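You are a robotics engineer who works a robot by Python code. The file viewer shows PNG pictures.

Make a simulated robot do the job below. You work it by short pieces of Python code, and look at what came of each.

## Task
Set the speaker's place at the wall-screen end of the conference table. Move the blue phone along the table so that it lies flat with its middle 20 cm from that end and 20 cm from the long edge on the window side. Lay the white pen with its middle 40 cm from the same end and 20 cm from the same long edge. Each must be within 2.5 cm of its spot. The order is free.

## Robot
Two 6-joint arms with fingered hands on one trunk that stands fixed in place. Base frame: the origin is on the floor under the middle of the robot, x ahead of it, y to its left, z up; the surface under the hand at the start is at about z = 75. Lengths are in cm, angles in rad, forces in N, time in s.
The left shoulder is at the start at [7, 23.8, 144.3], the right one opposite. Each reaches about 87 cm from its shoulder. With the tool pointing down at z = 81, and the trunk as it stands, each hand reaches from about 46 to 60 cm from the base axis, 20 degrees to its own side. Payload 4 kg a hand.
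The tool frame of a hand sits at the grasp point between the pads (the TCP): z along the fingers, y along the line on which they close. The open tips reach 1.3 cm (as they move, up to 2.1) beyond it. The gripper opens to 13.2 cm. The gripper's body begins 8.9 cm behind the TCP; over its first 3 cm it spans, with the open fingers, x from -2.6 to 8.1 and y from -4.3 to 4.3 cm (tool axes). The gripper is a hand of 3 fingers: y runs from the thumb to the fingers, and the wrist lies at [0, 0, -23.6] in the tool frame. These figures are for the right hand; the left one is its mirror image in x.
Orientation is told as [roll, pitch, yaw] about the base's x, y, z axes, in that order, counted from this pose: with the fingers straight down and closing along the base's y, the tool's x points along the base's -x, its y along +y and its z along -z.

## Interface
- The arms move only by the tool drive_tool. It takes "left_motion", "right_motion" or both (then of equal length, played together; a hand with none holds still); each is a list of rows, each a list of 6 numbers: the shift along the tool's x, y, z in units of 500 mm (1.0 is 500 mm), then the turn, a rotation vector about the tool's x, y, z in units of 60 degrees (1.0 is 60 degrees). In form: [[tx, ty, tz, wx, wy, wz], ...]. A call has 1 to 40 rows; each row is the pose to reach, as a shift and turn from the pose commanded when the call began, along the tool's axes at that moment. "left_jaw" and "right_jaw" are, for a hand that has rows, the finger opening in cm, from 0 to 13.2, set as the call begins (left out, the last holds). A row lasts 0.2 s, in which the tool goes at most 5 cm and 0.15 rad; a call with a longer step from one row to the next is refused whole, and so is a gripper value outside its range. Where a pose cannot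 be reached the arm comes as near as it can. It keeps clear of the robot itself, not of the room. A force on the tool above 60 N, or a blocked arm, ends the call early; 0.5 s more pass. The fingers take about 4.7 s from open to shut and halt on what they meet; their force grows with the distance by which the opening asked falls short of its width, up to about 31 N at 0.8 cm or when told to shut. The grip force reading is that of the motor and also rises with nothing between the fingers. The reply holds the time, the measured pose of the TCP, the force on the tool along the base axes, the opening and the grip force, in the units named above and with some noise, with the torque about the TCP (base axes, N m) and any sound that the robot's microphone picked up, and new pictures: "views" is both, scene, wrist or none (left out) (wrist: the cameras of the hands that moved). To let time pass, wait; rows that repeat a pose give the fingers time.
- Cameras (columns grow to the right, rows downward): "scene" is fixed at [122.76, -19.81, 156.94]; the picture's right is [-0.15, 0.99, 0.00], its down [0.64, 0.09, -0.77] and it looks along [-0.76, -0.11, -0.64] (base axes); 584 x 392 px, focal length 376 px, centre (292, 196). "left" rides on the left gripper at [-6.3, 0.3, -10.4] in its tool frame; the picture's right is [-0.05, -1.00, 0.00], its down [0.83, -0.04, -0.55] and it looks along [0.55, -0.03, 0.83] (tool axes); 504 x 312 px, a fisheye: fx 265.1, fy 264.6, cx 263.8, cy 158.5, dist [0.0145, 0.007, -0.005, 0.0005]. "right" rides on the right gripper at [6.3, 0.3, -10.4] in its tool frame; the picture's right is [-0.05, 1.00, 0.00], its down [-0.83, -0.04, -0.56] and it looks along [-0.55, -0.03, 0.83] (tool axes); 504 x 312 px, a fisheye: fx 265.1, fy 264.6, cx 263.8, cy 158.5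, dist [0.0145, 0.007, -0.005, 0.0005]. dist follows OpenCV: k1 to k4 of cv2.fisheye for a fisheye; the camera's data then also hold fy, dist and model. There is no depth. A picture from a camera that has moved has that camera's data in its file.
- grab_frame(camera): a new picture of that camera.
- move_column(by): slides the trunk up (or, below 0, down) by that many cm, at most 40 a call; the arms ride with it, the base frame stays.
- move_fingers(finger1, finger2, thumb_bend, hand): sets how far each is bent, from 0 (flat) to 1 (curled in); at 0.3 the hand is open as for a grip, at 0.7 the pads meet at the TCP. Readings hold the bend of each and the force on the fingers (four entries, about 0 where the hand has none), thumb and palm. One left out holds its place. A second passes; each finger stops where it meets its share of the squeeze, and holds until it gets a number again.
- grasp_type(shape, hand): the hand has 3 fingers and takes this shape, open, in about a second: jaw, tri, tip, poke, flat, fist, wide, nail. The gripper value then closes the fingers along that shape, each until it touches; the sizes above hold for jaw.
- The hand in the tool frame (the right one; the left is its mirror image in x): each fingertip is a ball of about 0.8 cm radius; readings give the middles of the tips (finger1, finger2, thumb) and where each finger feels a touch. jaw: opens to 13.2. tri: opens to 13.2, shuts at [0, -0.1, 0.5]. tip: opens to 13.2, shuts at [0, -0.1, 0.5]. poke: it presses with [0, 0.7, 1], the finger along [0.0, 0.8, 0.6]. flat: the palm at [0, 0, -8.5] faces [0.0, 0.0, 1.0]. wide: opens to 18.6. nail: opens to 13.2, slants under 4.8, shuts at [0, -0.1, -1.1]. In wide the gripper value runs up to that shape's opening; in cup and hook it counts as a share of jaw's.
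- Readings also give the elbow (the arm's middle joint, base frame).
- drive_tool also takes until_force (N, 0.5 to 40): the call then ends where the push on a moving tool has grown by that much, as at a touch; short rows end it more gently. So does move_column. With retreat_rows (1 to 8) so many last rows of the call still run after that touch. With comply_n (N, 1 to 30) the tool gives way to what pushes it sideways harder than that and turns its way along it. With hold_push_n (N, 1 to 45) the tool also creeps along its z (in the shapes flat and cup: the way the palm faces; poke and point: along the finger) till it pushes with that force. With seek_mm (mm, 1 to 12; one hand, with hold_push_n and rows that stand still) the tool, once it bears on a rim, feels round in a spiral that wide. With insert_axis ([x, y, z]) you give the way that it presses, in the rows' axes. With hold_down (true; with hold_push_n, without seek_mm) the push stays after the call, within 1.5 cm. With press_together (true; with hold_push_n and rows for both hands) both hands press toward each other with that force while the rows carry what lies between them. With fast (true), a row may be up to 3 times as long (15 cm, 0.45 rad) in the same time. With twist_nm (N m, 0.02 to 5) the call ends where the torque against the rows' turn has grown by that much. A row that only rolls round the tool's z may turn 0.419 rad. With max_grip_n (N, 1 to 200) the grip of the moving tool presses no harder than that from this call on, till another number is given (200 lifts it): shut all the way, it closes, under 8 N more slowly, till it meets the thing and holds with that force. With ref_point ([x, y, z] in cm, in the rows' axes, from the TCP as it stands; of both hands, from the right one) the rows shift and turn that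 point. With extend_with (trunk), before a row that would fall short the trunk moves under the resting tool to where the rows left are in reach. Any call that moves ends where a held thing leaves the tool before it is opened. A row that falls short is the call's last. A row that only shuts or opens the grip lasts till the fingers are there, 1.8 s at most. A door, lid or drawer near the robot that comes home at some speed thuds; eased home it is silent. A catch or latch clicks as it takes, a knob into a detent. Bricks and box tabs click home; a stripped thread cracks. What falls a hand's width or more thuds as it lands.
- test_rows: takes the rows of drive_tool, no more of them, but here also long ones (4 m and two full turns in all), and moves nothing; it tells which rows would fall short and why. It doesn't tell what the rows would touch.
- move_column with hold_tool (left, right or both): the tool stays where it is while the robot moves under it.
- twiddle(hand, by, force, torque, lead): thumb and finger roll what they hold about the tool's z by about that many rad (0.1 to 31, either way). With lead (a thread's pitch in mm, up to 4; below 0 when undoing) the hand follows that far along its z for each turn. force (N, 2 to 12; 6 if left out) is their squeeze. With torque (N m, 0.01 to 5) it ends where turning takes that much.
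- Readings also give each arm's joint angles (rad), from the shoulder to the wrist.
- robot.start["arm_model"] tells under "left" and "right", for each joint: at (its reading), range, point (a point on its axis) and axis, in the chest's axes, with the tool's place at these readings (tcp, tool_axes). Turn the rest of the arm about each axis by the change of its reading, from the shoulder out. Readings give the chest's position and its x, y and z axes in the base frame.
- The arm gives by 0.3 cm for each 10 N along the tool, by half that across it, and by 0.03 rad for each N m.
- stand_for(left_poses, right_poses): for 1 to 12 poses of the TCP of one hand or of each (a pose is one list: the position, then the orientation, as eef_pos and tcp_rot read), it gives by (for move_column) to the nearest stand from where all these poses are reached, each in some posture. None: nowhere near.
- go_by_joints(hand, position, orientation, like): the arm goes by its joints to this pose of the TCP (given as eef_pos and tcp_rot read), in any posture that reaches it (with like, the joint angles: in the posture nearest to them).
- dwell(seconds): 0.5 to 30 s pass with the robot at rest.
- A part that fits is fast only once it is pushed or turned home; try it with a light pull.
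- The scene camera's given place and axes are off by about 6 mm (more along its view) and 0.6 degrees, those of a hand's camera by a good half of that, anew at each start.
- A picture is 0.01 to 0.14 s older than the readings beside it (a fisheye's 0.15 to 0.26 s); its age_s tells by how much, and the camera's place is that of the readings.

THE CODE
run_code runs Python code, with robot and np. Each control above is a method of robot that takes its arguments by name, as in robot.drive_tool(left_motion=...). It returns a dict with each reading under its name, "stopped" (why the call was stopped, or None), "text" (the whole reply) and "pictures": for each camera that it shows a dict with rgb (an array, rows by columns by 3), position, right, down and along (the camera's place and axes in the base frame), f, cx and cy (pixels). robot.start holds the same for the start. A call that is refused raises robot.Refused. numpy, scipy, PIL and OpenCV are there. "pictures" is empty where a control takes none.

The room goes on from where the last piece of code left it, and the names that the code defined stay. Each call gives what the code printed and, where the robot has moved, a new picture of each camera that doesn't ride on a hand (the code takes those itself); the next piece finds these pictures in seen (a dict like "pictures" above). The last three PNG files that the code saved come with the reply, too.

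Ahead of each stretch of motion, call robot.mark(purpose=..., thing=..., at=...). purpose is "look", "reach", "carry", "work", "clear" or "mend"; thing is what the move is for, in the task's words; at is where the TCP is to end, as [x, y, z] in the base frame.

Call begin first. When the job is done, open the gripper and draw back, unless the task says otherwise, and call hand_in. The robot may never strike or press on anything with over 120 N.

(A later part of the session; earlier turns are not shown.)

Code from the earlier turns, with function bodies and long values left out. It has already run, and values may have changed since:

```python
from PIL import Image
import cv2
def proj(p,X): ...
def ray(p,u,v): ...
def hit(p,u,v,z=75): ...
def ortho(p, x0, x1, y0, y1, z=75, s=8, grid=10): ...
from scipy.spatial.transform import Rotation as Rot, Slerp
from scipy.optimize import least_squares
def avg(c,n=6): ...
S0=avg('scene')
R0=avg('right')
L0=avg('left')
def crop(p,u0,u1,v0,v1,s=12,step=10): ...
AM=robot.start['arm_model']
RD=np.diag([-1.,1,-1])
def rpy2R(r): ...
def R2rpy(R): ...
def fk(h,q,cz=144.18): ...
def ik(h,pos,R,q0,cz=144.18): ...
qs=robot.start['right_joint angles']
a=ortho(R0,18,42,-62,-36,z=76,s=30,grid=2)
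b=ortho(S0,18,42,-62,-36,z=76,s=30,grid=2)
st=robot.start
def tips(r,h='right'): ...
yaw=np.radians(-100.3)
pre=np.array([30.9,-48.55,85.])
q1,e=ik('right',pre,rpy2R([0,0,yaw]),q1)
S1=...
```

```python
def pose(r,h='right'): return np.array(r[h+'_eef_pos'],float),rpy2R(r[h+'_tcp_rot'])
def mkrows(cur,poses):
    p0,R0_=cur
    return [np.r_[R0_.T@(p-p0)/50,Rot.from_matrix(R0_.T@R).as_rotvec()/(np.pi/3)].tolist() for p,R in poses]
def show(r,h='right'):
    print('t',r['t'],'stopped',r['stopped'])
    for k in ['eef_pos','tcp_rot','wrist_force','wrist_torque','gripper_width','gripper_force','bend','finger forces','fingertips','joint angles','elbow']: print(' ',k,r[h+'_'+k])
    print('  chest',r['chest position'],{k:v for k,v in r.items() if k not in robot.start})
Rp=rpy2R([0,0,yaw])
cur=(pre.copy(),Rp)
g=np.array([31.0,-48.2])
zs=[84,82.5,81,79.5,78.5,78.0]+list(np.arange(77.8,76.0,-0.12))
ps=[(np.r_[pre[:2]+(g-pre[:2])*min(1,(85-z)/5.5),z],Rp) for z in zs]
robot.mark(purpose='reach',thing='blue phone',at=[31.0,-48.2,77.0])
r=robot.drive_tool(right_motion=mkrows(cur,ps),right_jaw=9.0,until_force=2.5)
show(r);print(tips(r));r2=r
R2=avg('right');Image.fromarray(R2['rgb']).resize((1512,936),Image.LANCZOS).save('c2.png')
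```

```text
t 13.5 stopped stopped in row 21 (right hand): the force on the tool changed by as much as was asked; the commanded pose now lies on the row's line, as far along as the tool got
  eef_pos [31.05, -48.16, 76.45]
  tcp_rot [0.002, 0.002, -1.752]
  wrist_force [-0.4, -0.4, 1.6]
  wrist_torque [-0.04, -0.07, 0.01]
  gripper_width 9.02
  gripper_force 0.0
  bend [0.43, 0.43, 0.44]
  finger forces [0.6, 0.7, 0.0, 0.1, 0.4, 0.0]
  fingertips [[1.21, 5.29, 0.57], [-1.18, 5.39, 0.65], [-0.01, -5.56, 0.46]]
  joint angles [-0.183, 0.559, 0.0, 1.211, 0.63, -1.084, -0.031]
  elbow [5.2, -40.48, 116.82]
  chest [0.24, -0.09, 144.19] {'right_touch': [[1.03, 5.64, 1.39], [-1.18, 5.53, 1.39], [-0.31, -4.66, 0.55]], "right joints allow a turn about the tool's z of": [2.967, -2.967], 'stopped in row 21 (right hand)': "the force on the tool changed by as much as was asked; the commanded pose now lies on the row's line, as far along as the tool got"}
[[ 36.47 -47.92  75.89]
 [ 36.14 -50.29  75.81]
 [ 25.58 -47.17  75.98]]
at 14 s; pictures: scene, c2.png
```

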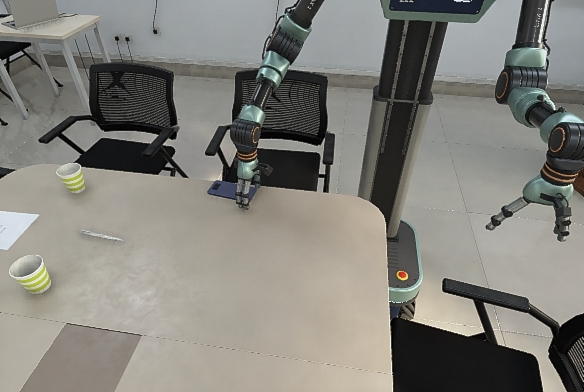

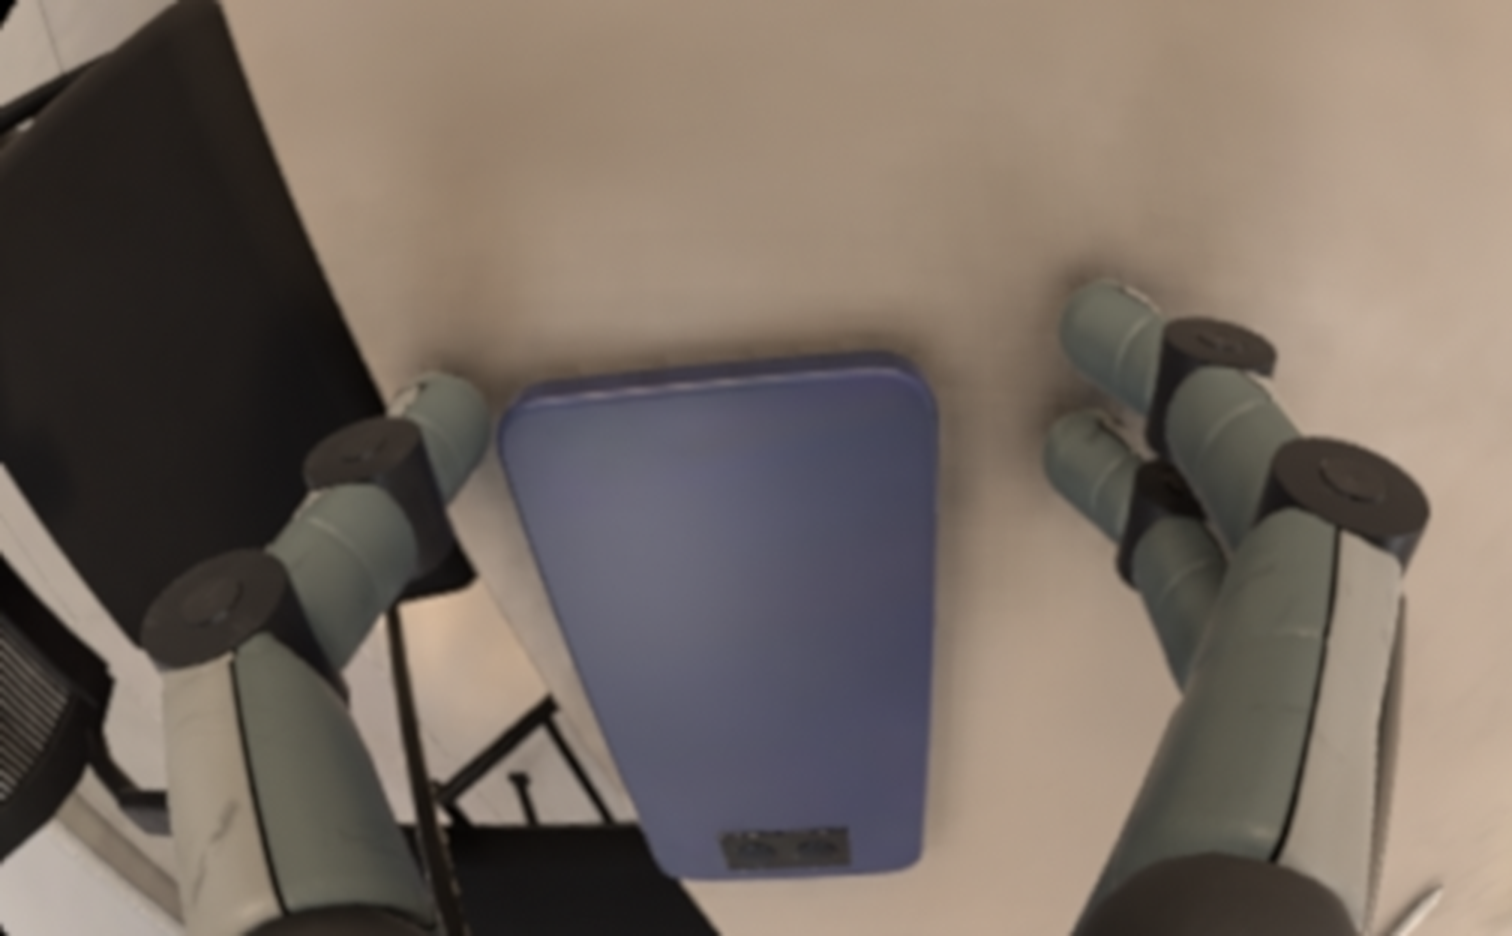

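```python
print(r2['text'])
rr=robot.grab_frame(camera='right');print(rr['text'])
R2b=avg('right');S2=avg('scene')
a=ortho(R2,18,42,-68,-42,z=75.9,s=30,grid=2);b=ortho(R2b,18,42,-68,-42,z=75.9,s=30,grid=2)
Image.fromarray(np.hstack([a,b])).save('c1.png')
Image.fromarray(np.vstack([crop(S1,40,300,150,260,6),crop(S2,40,300,150,260,6)])).save('c2.png')
```

```text
t: 13.5
left_eef_pos: [54.43, 23.67, 95.58]
left_tcp_rot: [0.0, 0.001, -0.001]
left_wrist_force: [0.3, -0.2, 0.1]
left_wrist_torque: [0.03, -0.02, -0.02]
left_gripper_width: 13.19
left_gripper_force: 0.0
left_shape: jaw
left_bend: [0.3, 0.3, 0.3]
left_finger forces: [0.1, 0.1, 0.0, 0.0, 0.0, 0.1]
left_fingertips: [[-1.2, 7.42, 0.49], [1.15, 7.38, 0.52], [0.02, -7.48, 0.47]]
left_joint angles: [0.417, 0.0, 0.0, 1.347, -0.002, -1.765, 1.571]
left_elbow: [22.84, 23.61, 116.09]
right_eef_pos: [31.05, -48.16, 76.45]
right_tcp_rot: [0.002, 0.002, -1.752]
right_wrist_force: [-0.4, -0.4, 1.6]
right_wrist_torque: [-0.04, -0.07, 0.01]
right_gripper_width: 9.02
right_gripper_force: 0.0
right_shape: jaw
right_bend: [0.43, 0.43, 0.44]
right_finger forces: [0.6, 0.7, 0.0, 0.1, 0.4, 0.0]
right_fingertips: [[1.21, 5.29, 0.57], [-1.18, 5.39, 0.65], [-0.01, -5.56, 0.46]]
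right_touch: [[1.03, 5.64, 1.39], [-1.18, 5.53, 1.39], [-0.31, -4.66, 0.55]]
right_joint angles: [-0.183, 0.559, 0.0, 1.211, 0.63, -1.084, -0.031]
right_elbow: [5.2, -40.48, 116.82]
right joints allow a turn about the tool's z of: [2.967, -2.967]
trunk travel left (down, up): [-88.8, 5.2]
chest position: [0.24, -0.09, 144.19]
chest axes: [[1.0, 0.0, -0.0019], [0.0, 1.0, 0.0007], [0.0019, -0.0007, 1.0]]
stopped in row 21 (right hand): the force on the tool changed by as much as was asked; the commanded pose now lies on the row's line, as far along as the tool got
taken
at 14 s; pictures: c1.png, c2.png
```

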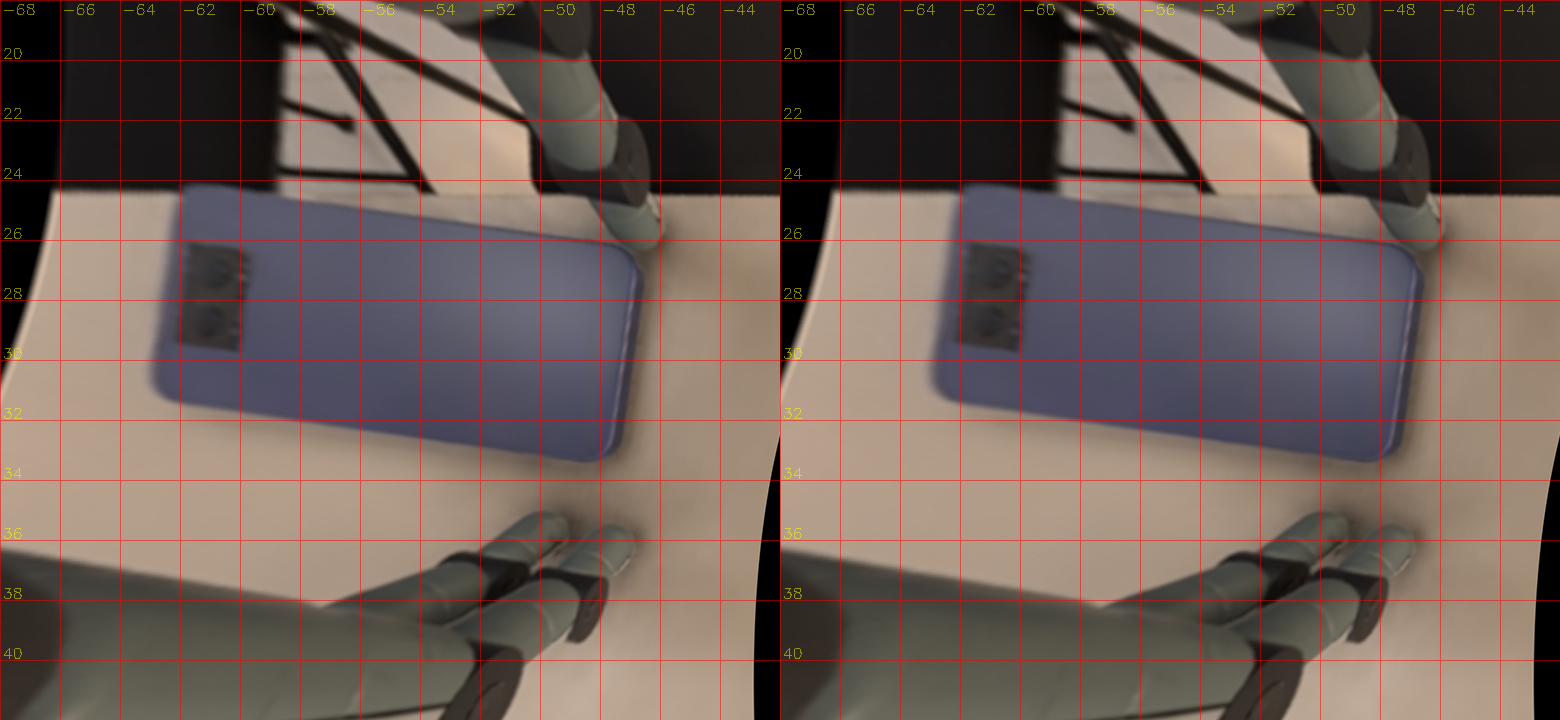

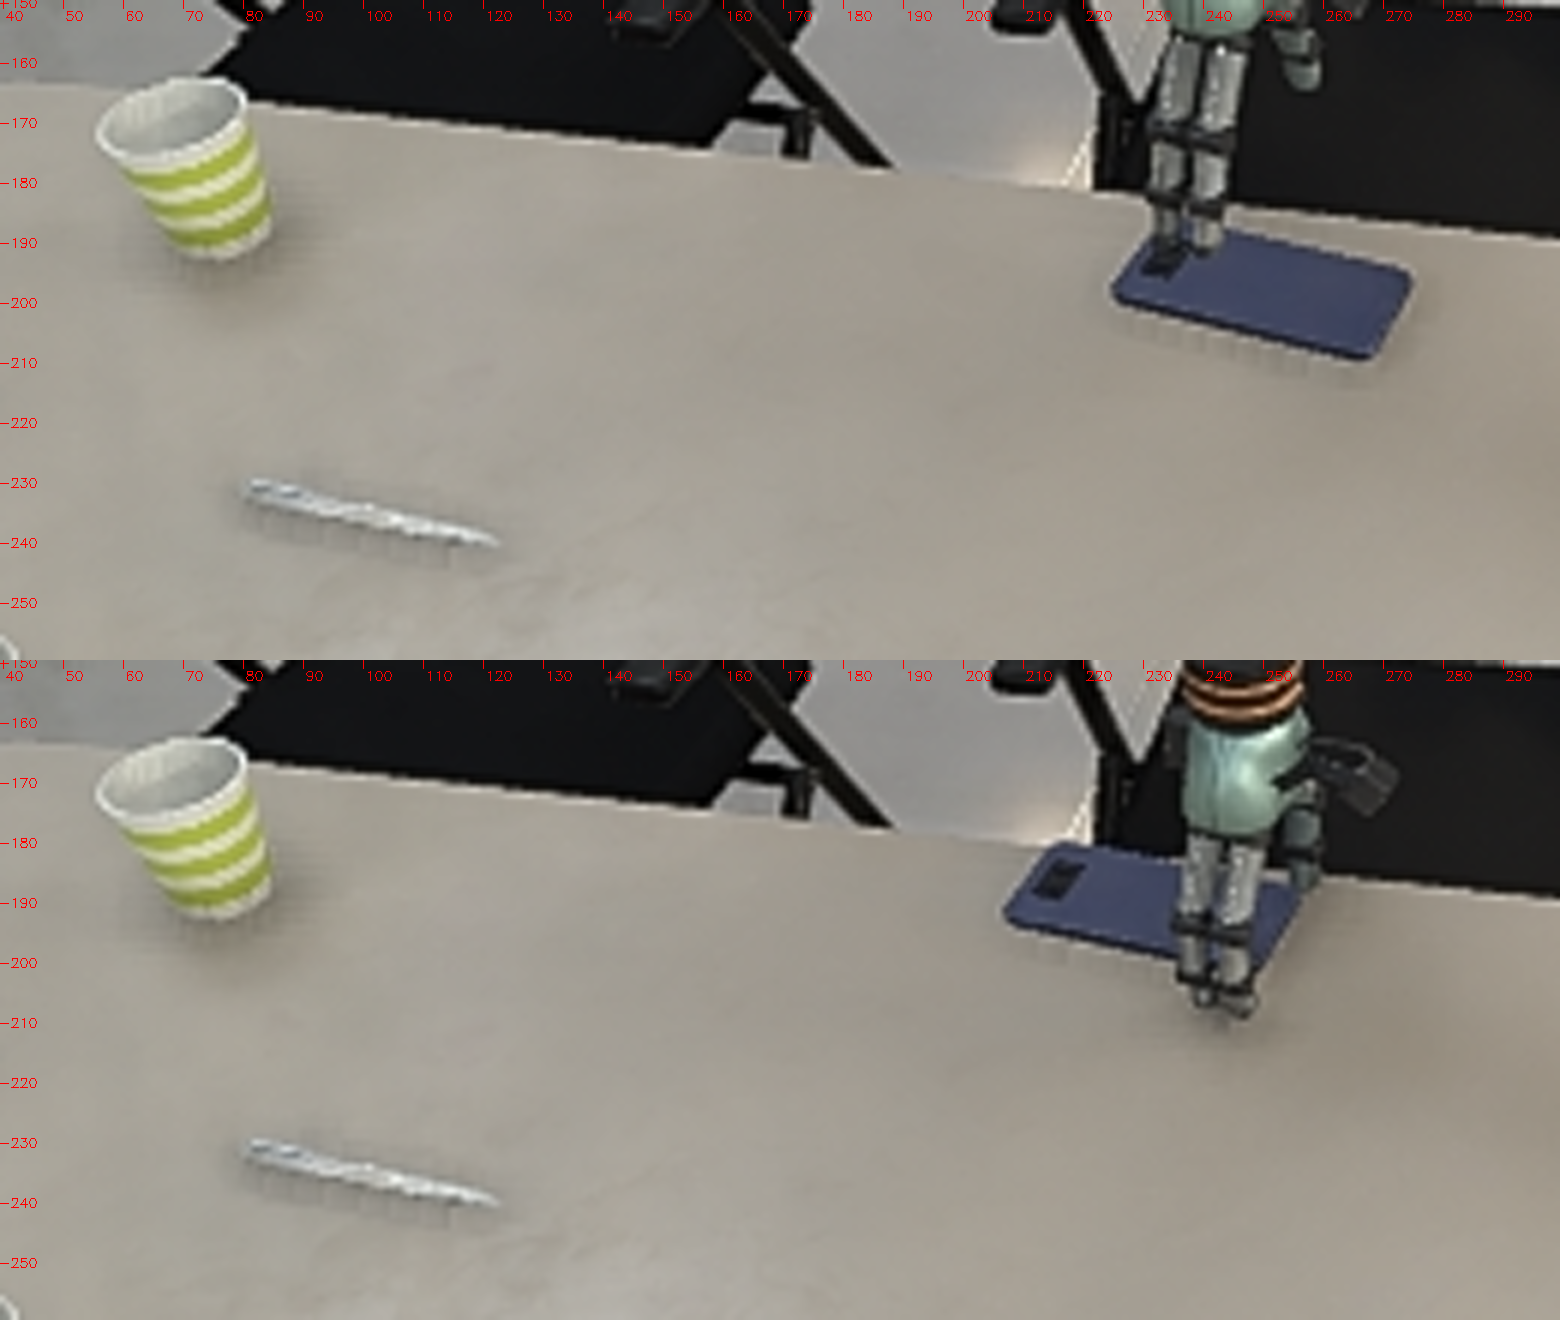

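```python
from scipy.interpolate import PchipInterpolator
yaw2=np.radians(-98.2);Rp2=rpy2R([0,0,yaw2])
cur=(np.array([31.0,-48.2,76.42]),Rp)
pts=[(30.75,-48.15,76.9),(30.3,-48.4,77.6),(29.7,-49.8,78.1),(29.2,-51.8,78.2),(28.85,-53.8,78.0),(28.7,-54.7,77.5),(28.68,-54.85,76.9),(28.68,-54.85,76.55)]
ps=[(np.array(p),rpy2R([0,0,yaw+(yaw2-yaw)*min(1,(i+1)/6)])) for i,p in enumerate(pts)]
robot.mark(purpose='mend',thing='blue phone',at=list(pts[-1]))
r=robot.drive_tool(right_motion=mkrows(cur,ps));cur=ps[-1]
show(r);print(tips(r));r3=r
R3=avg('right',3);Image.fromarray(R3['rgb']).resize((1512,936),Image.LANCZOS).save('c2.png')
Image.fromarray(ortho(R3,18,42,-68,-42,z=75.9,s=30,grid=2)).save('c1.png')
```

```text
t 15.6 stopped None
  eef_pos [28.72, -55.04, 76.51]
  tcp_rot [-0.003, 0.003, -1.715]
  wrist_force [-0.9, -1.2, 0.3]
  wrist_torque [-0.01, 0.03, 0.0]
  gripper_width 9.09
  gripper_force 0.0
  bend [0.43, 0.43, 0.43]
  finger forces [0.0, 0.1, 0.1, 0.0, 0.1, 0.0]
  fingertips [[1.21, 5.29, 0.57], [-1.18, 5.39, 0.65], [0.01, -5.4, 0.41]]
  joint angles [-0.173, 0.667, 0.0, 1.047, 0.81, -1.005, -0.232]
  elbow [5.73, -43.46, 119.05]
  chest [0.24, -0.12, 144.19] {"right joints allow a turn about the tool's z of": [3.142, -2.793]}
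[[ 34.13 -54.6   75.93]
 [ 33.88 -56.98  75.84]
 [ 23.38 -54.25  76.12]]
at 16 s; pictures: scene, c2.png, c1.png
```

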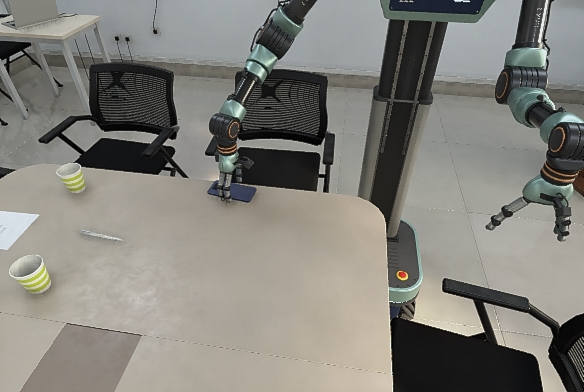

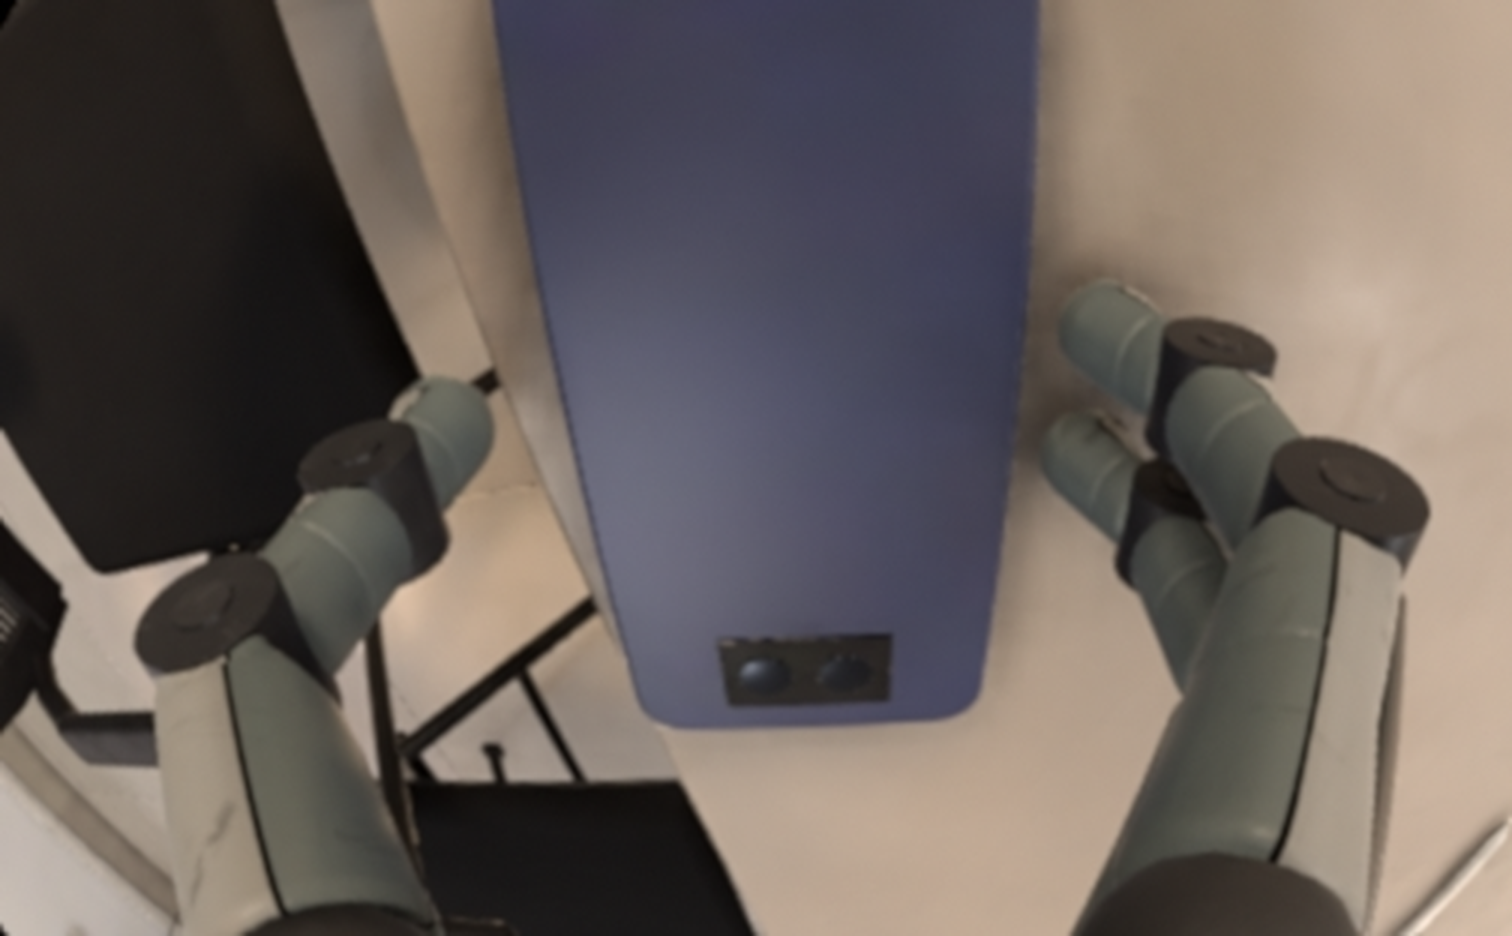

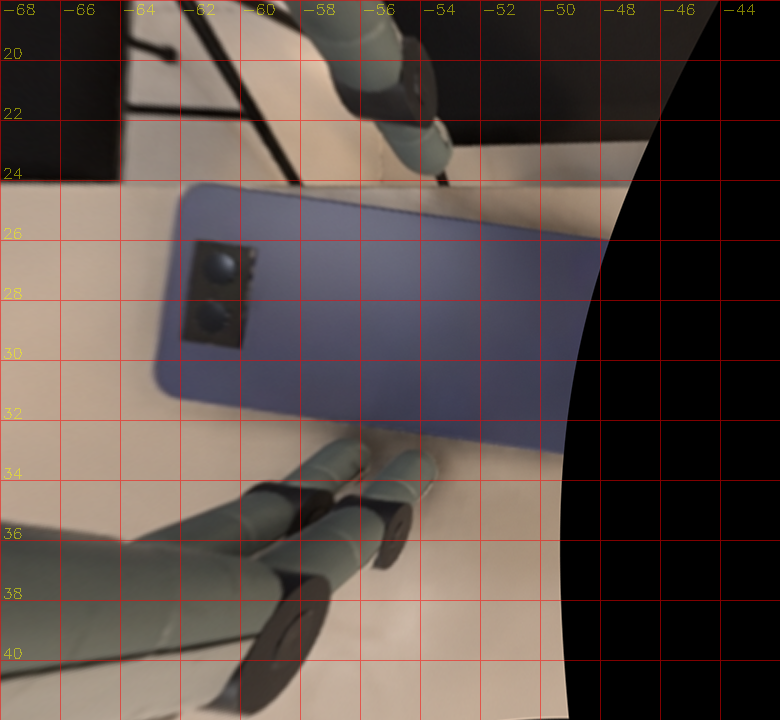

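```python
Rg=Rp2@Rot.from_rotvec([-0.02,0,0]).as_matrix()
pg=np.array([28.68,-54.85,76.47])
robot.mark(purpose='reach',thing='blue phone',at=pg.tolist())
ps=[(pg,Rg)]*5
r=robot.drive_tool(right_motion=mkrows(cur,ps),right_jaw=6.0,max_grip_n=8);cur=ps[-1]
show(r);print(tips(r));r4=r
R4=avg('right',3);Image.fromarray(R4['rgb']).resize((1512,936),Image.LANCZOS).save('c2.png')
Image.fromarray(np.hstack([ortho(R4,18,42,-68,-42,z=75.9,s=30,grid=2),ortho(R4,18,42,-68,-42,z=75.0,s=30,grid=2)])).save('c1.png')
Image.fromarray(np.hstack([ortho(p,20,70,-14,4,z=75.0,s=20,grid=2) for p in (R0,L0,S0)])).save('c3.png')
```

```text
t 17.0 stopped None
  eef_pos [28.76, -54.88, 76.39]
  tcp_rot [0.017, 0.001, -1.717]
  wrist_force [0.7, -1.0, -0.9]
  wrist_torque [0.02, -0.06, -0.03]
  gripper_width 6.93
  gripper_force 7.8
  bend [0.5, 0.5, 0.48]
  finger forces [4.6, 3.7, 0.0, 0.1, 7.1, 0.0]
  fingertips [[1.24, 4.2, 0.49], [-1.14, 4.09, 0.57], [0.07, -4.59, 0.39]]
  joint angles [-0.188, 0.668, 0.0, 1.059, 0.813, -0.981, -0.225]
  elbow [5.18, -43.9, 119.11]
  chest [0.25, -0.13, 144.19] {'left_mean force': [0.08, -0.02, 0.15], 'right_mean force': [0.25, -0.14, -0.13], 'right_touch': [[1.13, 3.66, 0.76], [-1.19, 3.45, 0.61], [0.02, -3.91, 0.42]], "right joints allow a turn about the tool's z of": [3.142, -2.793]}
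[[ 33.1  -54.27  75.97]
 [ 32.65 -56.6   75.89]
 [ 24.24 -54.14  75.92]]
at 17 s; pictures: scene, c2.png, c1.png, c3.png
```

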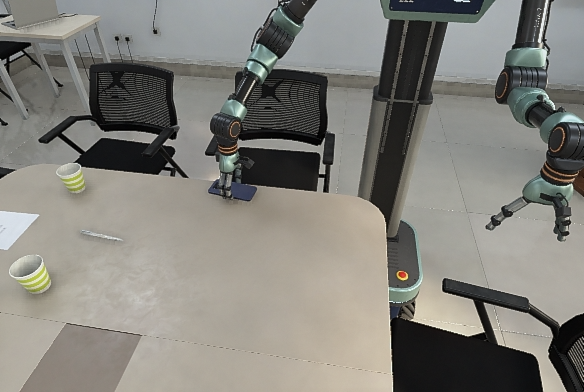

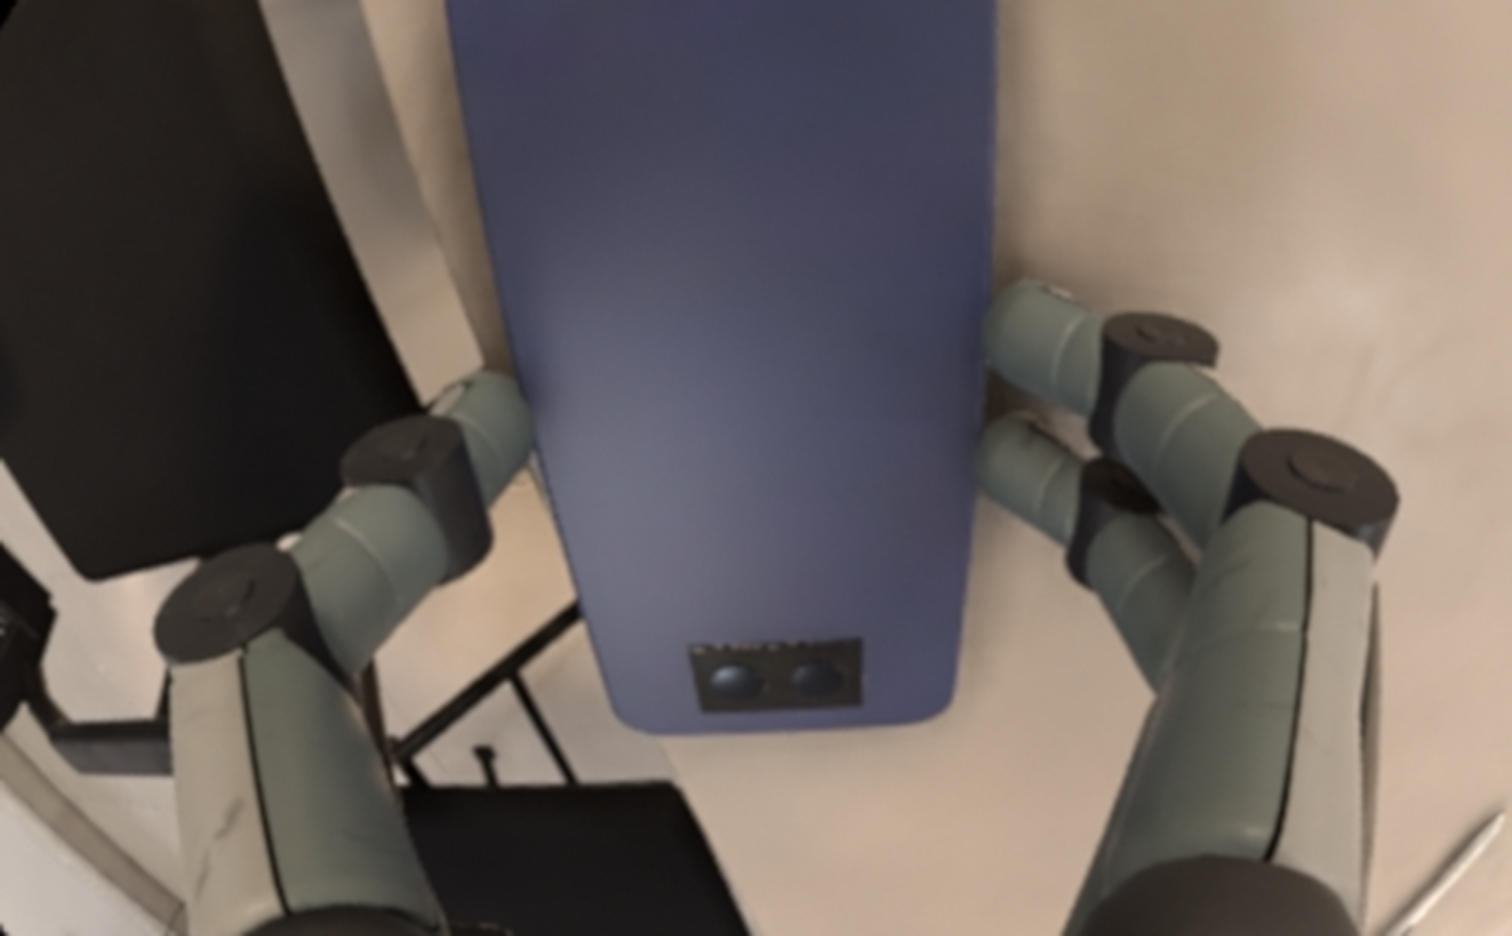

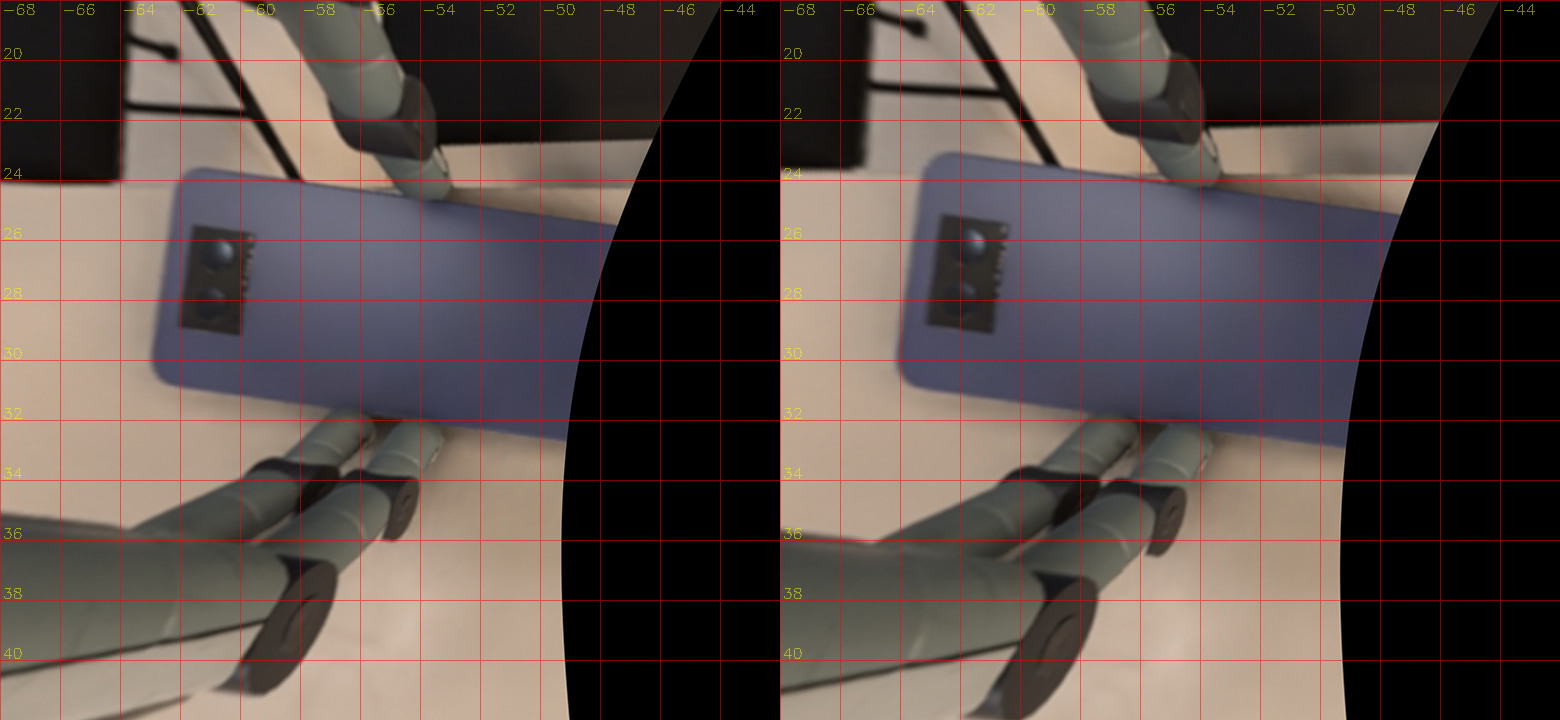

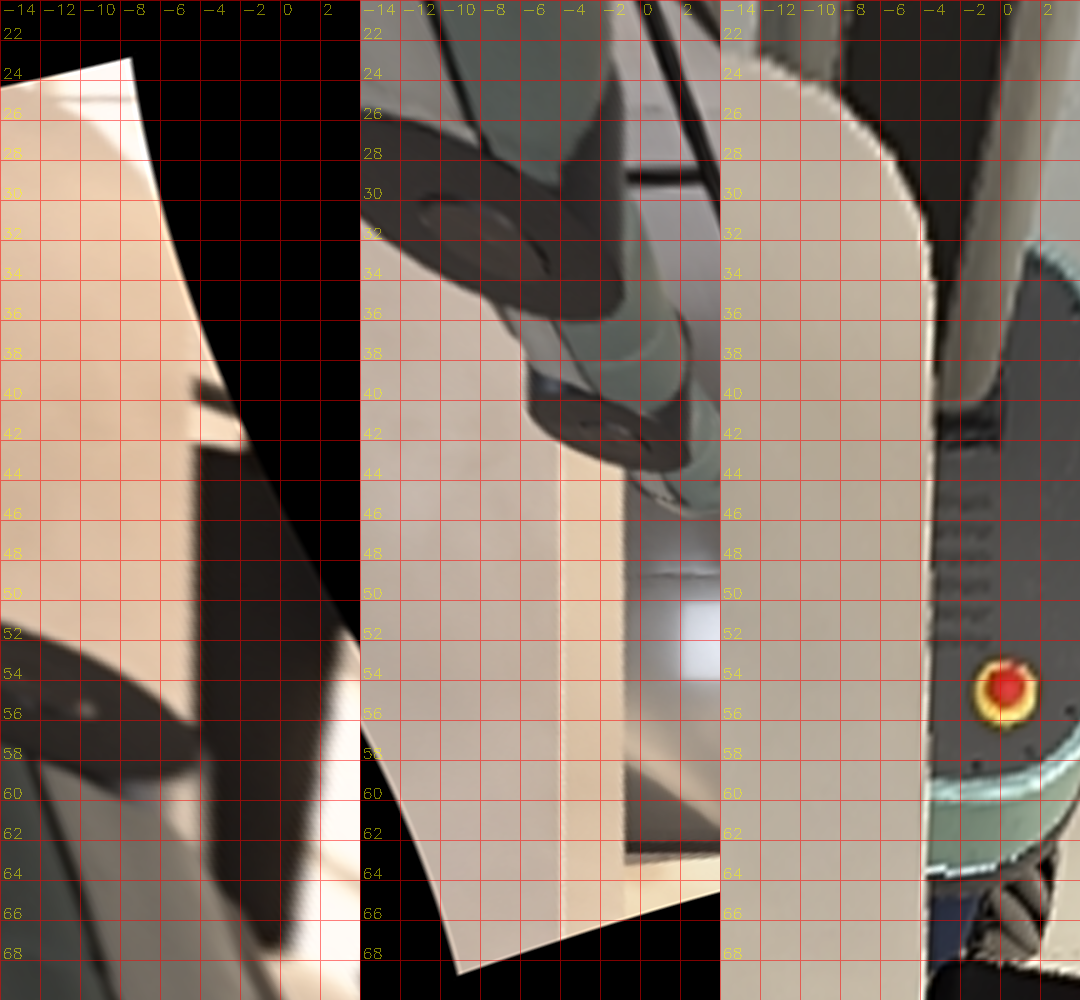

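```python
def ease(n): 
    t=np.arange(1,n+1)/n; return t*t*(3-2*t)
def Rz(a): return Rot.from_rotvec([0,0,a]).as_matrix()
pt=np.array([44.25,-23.9,76.5])
ps=[(pg+(pt-pg)*s,Rz(np.radians(8.2)*s)@Rg) for s in ease(18)]
rows=mkrows(cur,ps)
t=robot.test_rows(right_motion=rows);print(t['text'])
robot.mark(purpose='carry',thing='blue phone',at=pt.tolist())
r=robot.drive_tool(right_motion=rows);cur=ps[-1]
show(r);print(tips(r));r5=r
R5=avg('right',3);S5=avg('scene',3);Image.fromarray(R5['rgb']).resize((1512,936),Image.LANCZOS).save('c2.png')
Image.fromarray(np.hstack([ortho(R5,32,56,-37,-11,z=75.9,s=30,grid=2),ortho(S5,32,56,-37,-11,z=75.9,s=30,grid=2)])).save('c1.png')
```

```text
every row is in reach
right fingertips at the last pose, as now bent (base frame): [[48.4, -22.7, 76.1], [48.4, -25.1, 76.1], [39.7, -23.9, 76.0]]
t 21.5 stopped None
  eef_pos [44.29, -23.88, 76.43]
  tcp_rot [0.019, 0.001, -1.569]
  wrist_force [-0.2, 0.2, 0.0]
  wrist_torque [0.0, 0.14, -0.02]
  gripper_width 6.97
  gripper_force 7.9
  bend [0.5, 0.5, 0.48]
  finger forces [3.5, 3.5, 0.0, 0.1, 8.9, 0.0]
  fingertips [[1.14, 3.97, 0.66], [-1.18, 4.02, 0.63], [-0.06, -4.61, 0.45]]
  joint angles [0.145, 0.003, 0.0, 1.105, 0.007, -1.229, -0.005]
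  elbow [14.75, -23.91, 113.02]
  chest [0.37, 0.01, 144.16] {'right_touch': [[1.09, 3.4, 0.67], [-1.19, 3.37, 0.56], [0.02, -4.2, 0.64]], "right joints allow a turn about the tool's z of": [2.967, -2.967]}
[[ 48.27 -22.73  75.85]
 [ 48.32 -25.05  75.88]
 [ 39.69 -23.95  75.89]]
at 22 s; pictures: scene, c2.png, c1.png
```

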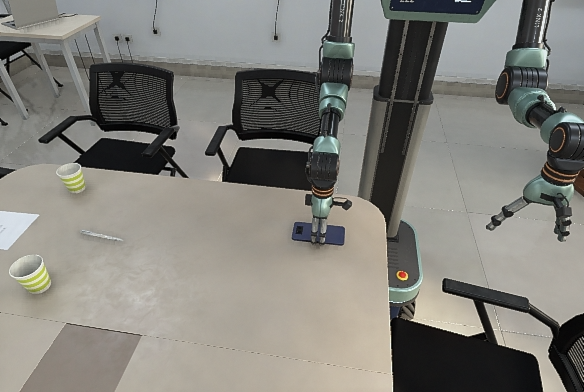

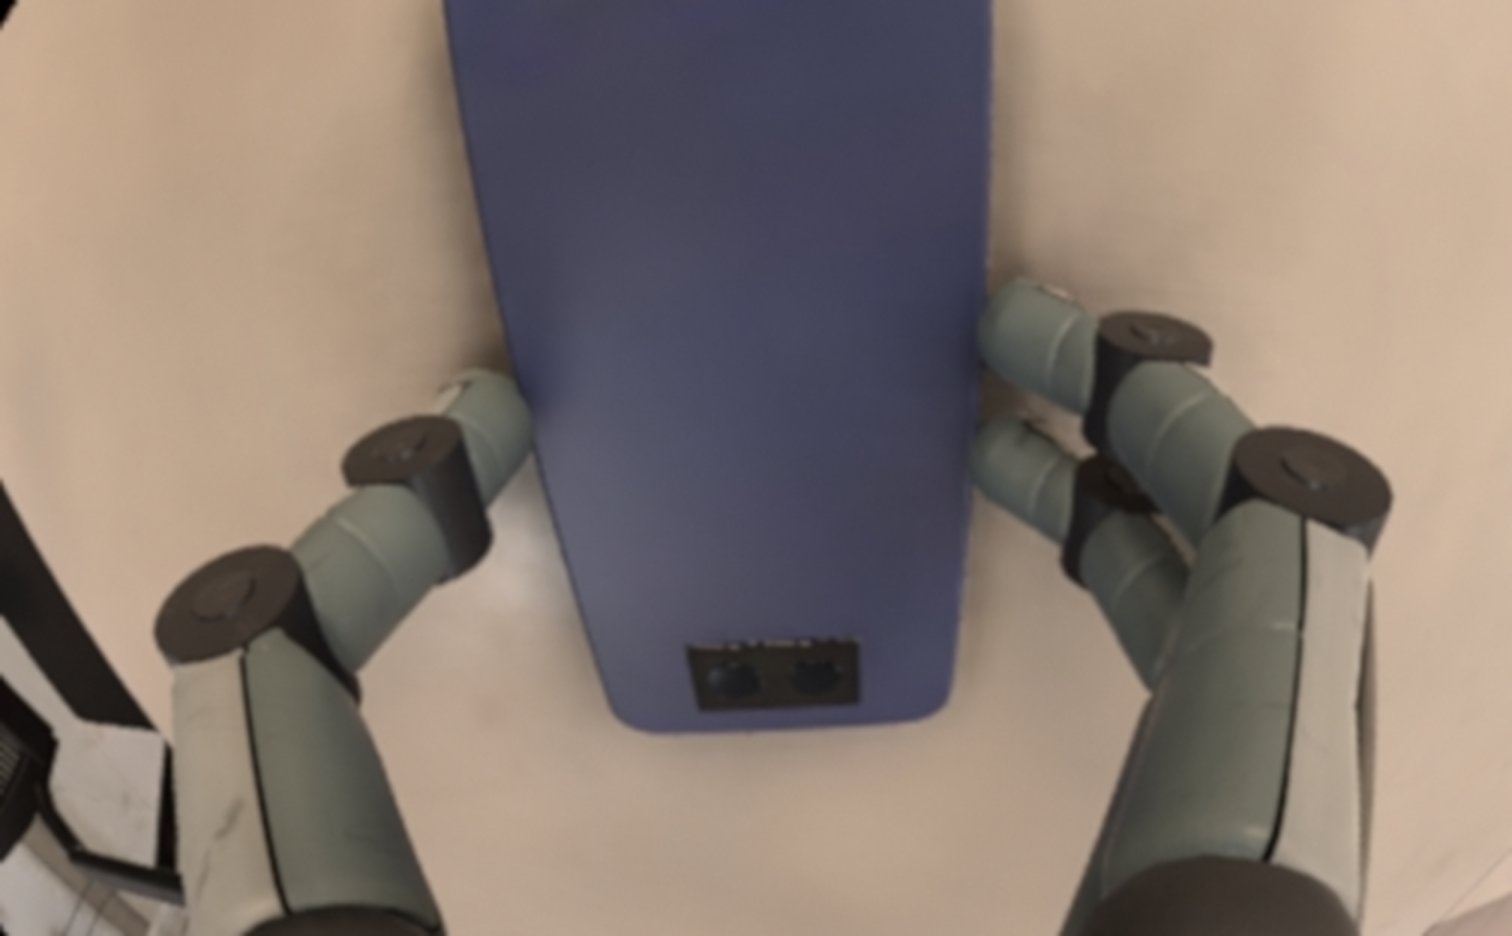

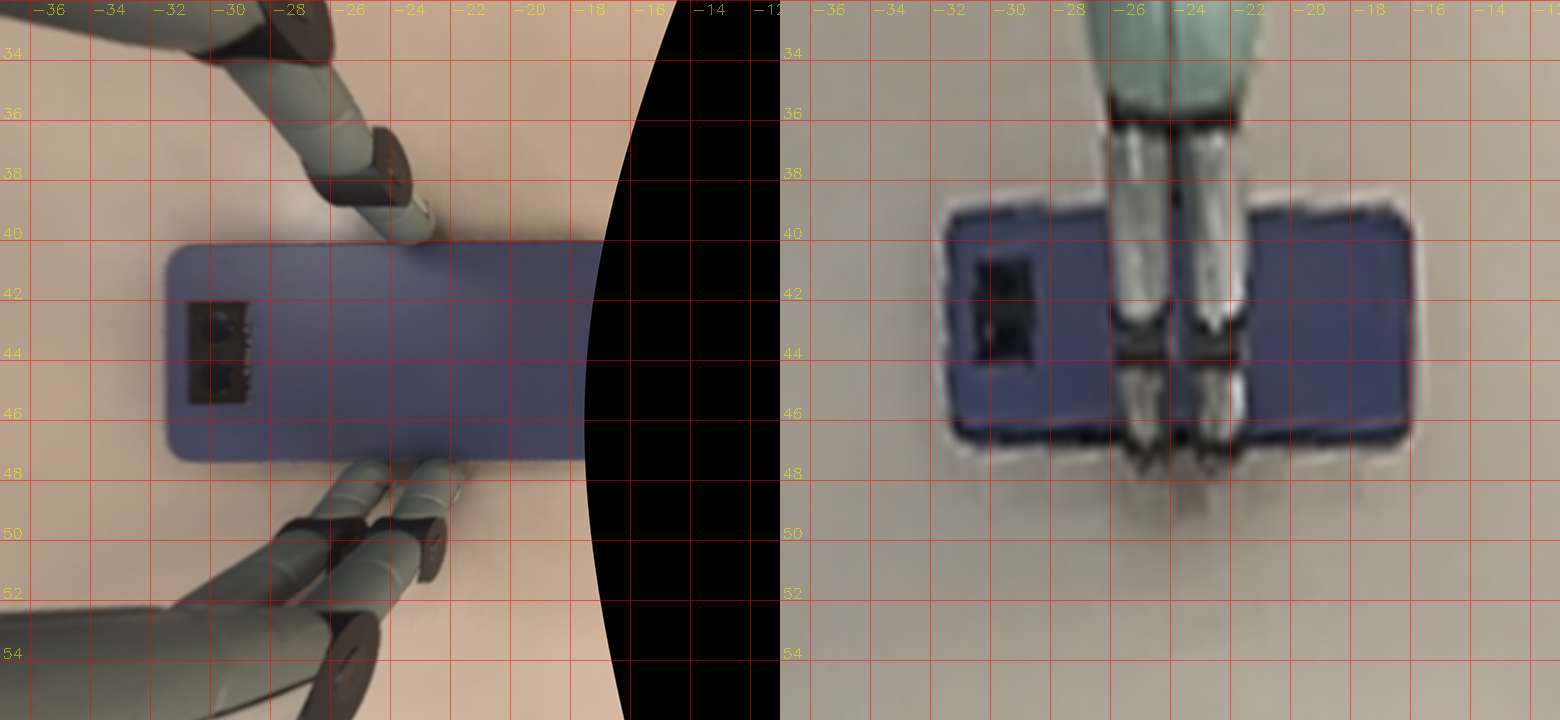

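```python
Image.fromarray(np.vstack([np.hstack([ortho(p,47,61,-100,-76,z=75.5,s=30,grid=2) for p in pp]) for pp in ((R0,R4),(R3,S5))])).save('c1.png')
PIN=np.array([0.6,-0.05,0.5])   # pinch point (between thumb and finger1) in tool frame
def pen_pose(P_,yaw_deg,tilt_deg):
    R=rpy2R([0,0,np.radians(yaw_deg)])
    b=R@np.array([0.455,0.89,0]);a=R@np.array([0.89,-0.455,0])
    ax=np.cross([0,0,1],a);ax/=np.linalg.norm(ax)
    R=Rot.from_rotvec(ax*np.radians(tilt_deg)).as_matrix()@R
    return np.array(P_)-R@PIN,R
for gy in [-88.3,-86.5,-85]:
  for yw in [-98,-88]:
    for tl in [38,41,44,47,50]:
        p,R=pen_pose([55.0+0.13*(gy+88.3),gy,75.85],yw,tl)
        q,e=ik('right',p,R,[1,0.8,0,0.7,0.3,-0.7,0],104.2)
        cam=min((p+R@np.array([8.1,y,-8.9]))[2] for y in(-1.5,2))
        print(gy,yw,tl,q,round(e,2),'cam',round(cam,1),robot.stand_for(right_poses=[np.r_[p,R2rpy(R)].tolist()])['by'])
```

```text
-88.3 -98 38 [ 1.2   0.87  0.    0.19 -0.02 -0.86 -0.6 ] 3.05 cam 78.7 None
-88.3 -98 41 [ 1.19  0.86  0.    0.19 -0.06 -0.82 -0.56] 2.37 cam 78.1 None
-88.3 -98 44 [ 1.17  0.85  0.    0.19 -0.09 -0.78 -0.52] 1.74 cam 77.5 None
-88.3 -98 47 [ 1.16  0.84  0.    0.19 -0.14 -0.74 -0.48] 1.14 cam 76.9 None
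-88.3 -98 50 [ 1.14  0.83  0.    0.19 -0.19 -0.69 -0.42] 0.6 cam 76.3 None
-88.3 -88 38 [ 1.19  0.9   0.    0.19  0.15 -0.83 -0.85] 2.54 cam 78.7 None
-88.3 -88 41 [ 1.17  0.89  0.    0.19  0.14 -0.78 -0.84] 1.81 cam 78.1 None
-88.3 -88 44 [ 1.16  0.89  0.    0.19  0.12 -0.73 -0.81] 1.11 cam 77.5 None
-88.3 -88 47 [ 1.14  0.88  0.    0.19  0.1  -0.67 -0.79] 0.46 cam 76.9 None
-88.3 -88 50 [ 1.01  0.89  0.    0.33  0.14 -0.69 -0.72] 0.0 cam 76.3 None
-86.5 -98 38 [ 1.21  0.84  0.    0.19 -0.05 -0.89 -0.57] 2.0 cam 78.7 None
-86.5 -98 41 [ 1.2   0.84  0.    0.19 -0.08 -0.85 -0.54] 1.32 cam 78.1 None
-86.5 -98 44 [ 1.19  0.83  0.    0.19 -0.12 -0.8  -0.5 ] 0.68 cam 77.5 None
-86.5 -98 47 [ 1.17  0.82  0.    0.19 -0.17 -0.76 -0.45] 0.09 cam 76.9 None
-86.5 -98 50 [ 0.97  0.83  0.    0.44 -0.09 -0.84 -0.39] 0.0 cam 76.3 None
-86.5 -88 38 [ 1.2   0.88  0.    0.19  0.12 -0.85 -0.83] 1.44 cam 78.7 None
-86.5 -88 41 [ 1.18  0.87  0.    0.19  0.11 -0.8  -0.81] 0.7 cam 78.1 None
-86.5 -88 44 [ 1.15  0.87  0.    0.21  0.1  -0.76 -0.78] 0.0 cam 77.5 None
-86.5 -88 47 [ 0.91  0.89  0.    0.49  0.2  -0.83 -0.68] 0.0 cam 76.9 None
-86.5 -88 50 [ 0.8   0.91  0.    0.6   0.21 -0.82 -0.6 ] 0.0 cam 76.3 None
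-85 -98 38 [ 1.22  0.83  0.    0.19 -0.07 -0.91 -0.55] 1.14 cam 78.7 None
-85 -98 41 [ 1.21  0.82  0.    0.19 -0.11 -0.87 -0.52] 0.47 cam 78.1 None
-85 -98 44 [ 1.08  0.82  0.    0.34 -0.07 -0.9  -0.47] 0.0 cam 77.5 None
-85 -98 47 [ 0.94  0.83  0.    0.51 -0.03 -0.94 -0.41] 0.0 cam 76.9 None
-85 -98 50 [ 0.85  0.84  0.    0.61 -0.04 -0.93 -0.34] 0.0 cam 76.3 None
-85 -88 38 [ 1.21  0.86  0.    0.19  0.1  -0.87 -0.81] 0.54 cam 78.7 None
-85 -88 41 [ 1.06  0.87  0.    0.36  0.16 -0.9  -0.76] 0.0 cam 78.1 None
-85 -88 44 [ 0.9   0.89  0.    0.54  0.22 -0.92 -0.67] 0.0 cam 77.5 None
-85 -88 47 [ 0.79  0.9   0.    0.65  0.23 -0.91 -0.6 ] 0.0 cam 76.9 None
-85 -88 50 [ 0.71  0.91  0.    0.73  0.22 -0.88 -0.53] 0.0 cam 76.3 -50.0
at 22 s; pictures: scene, c1.png
```

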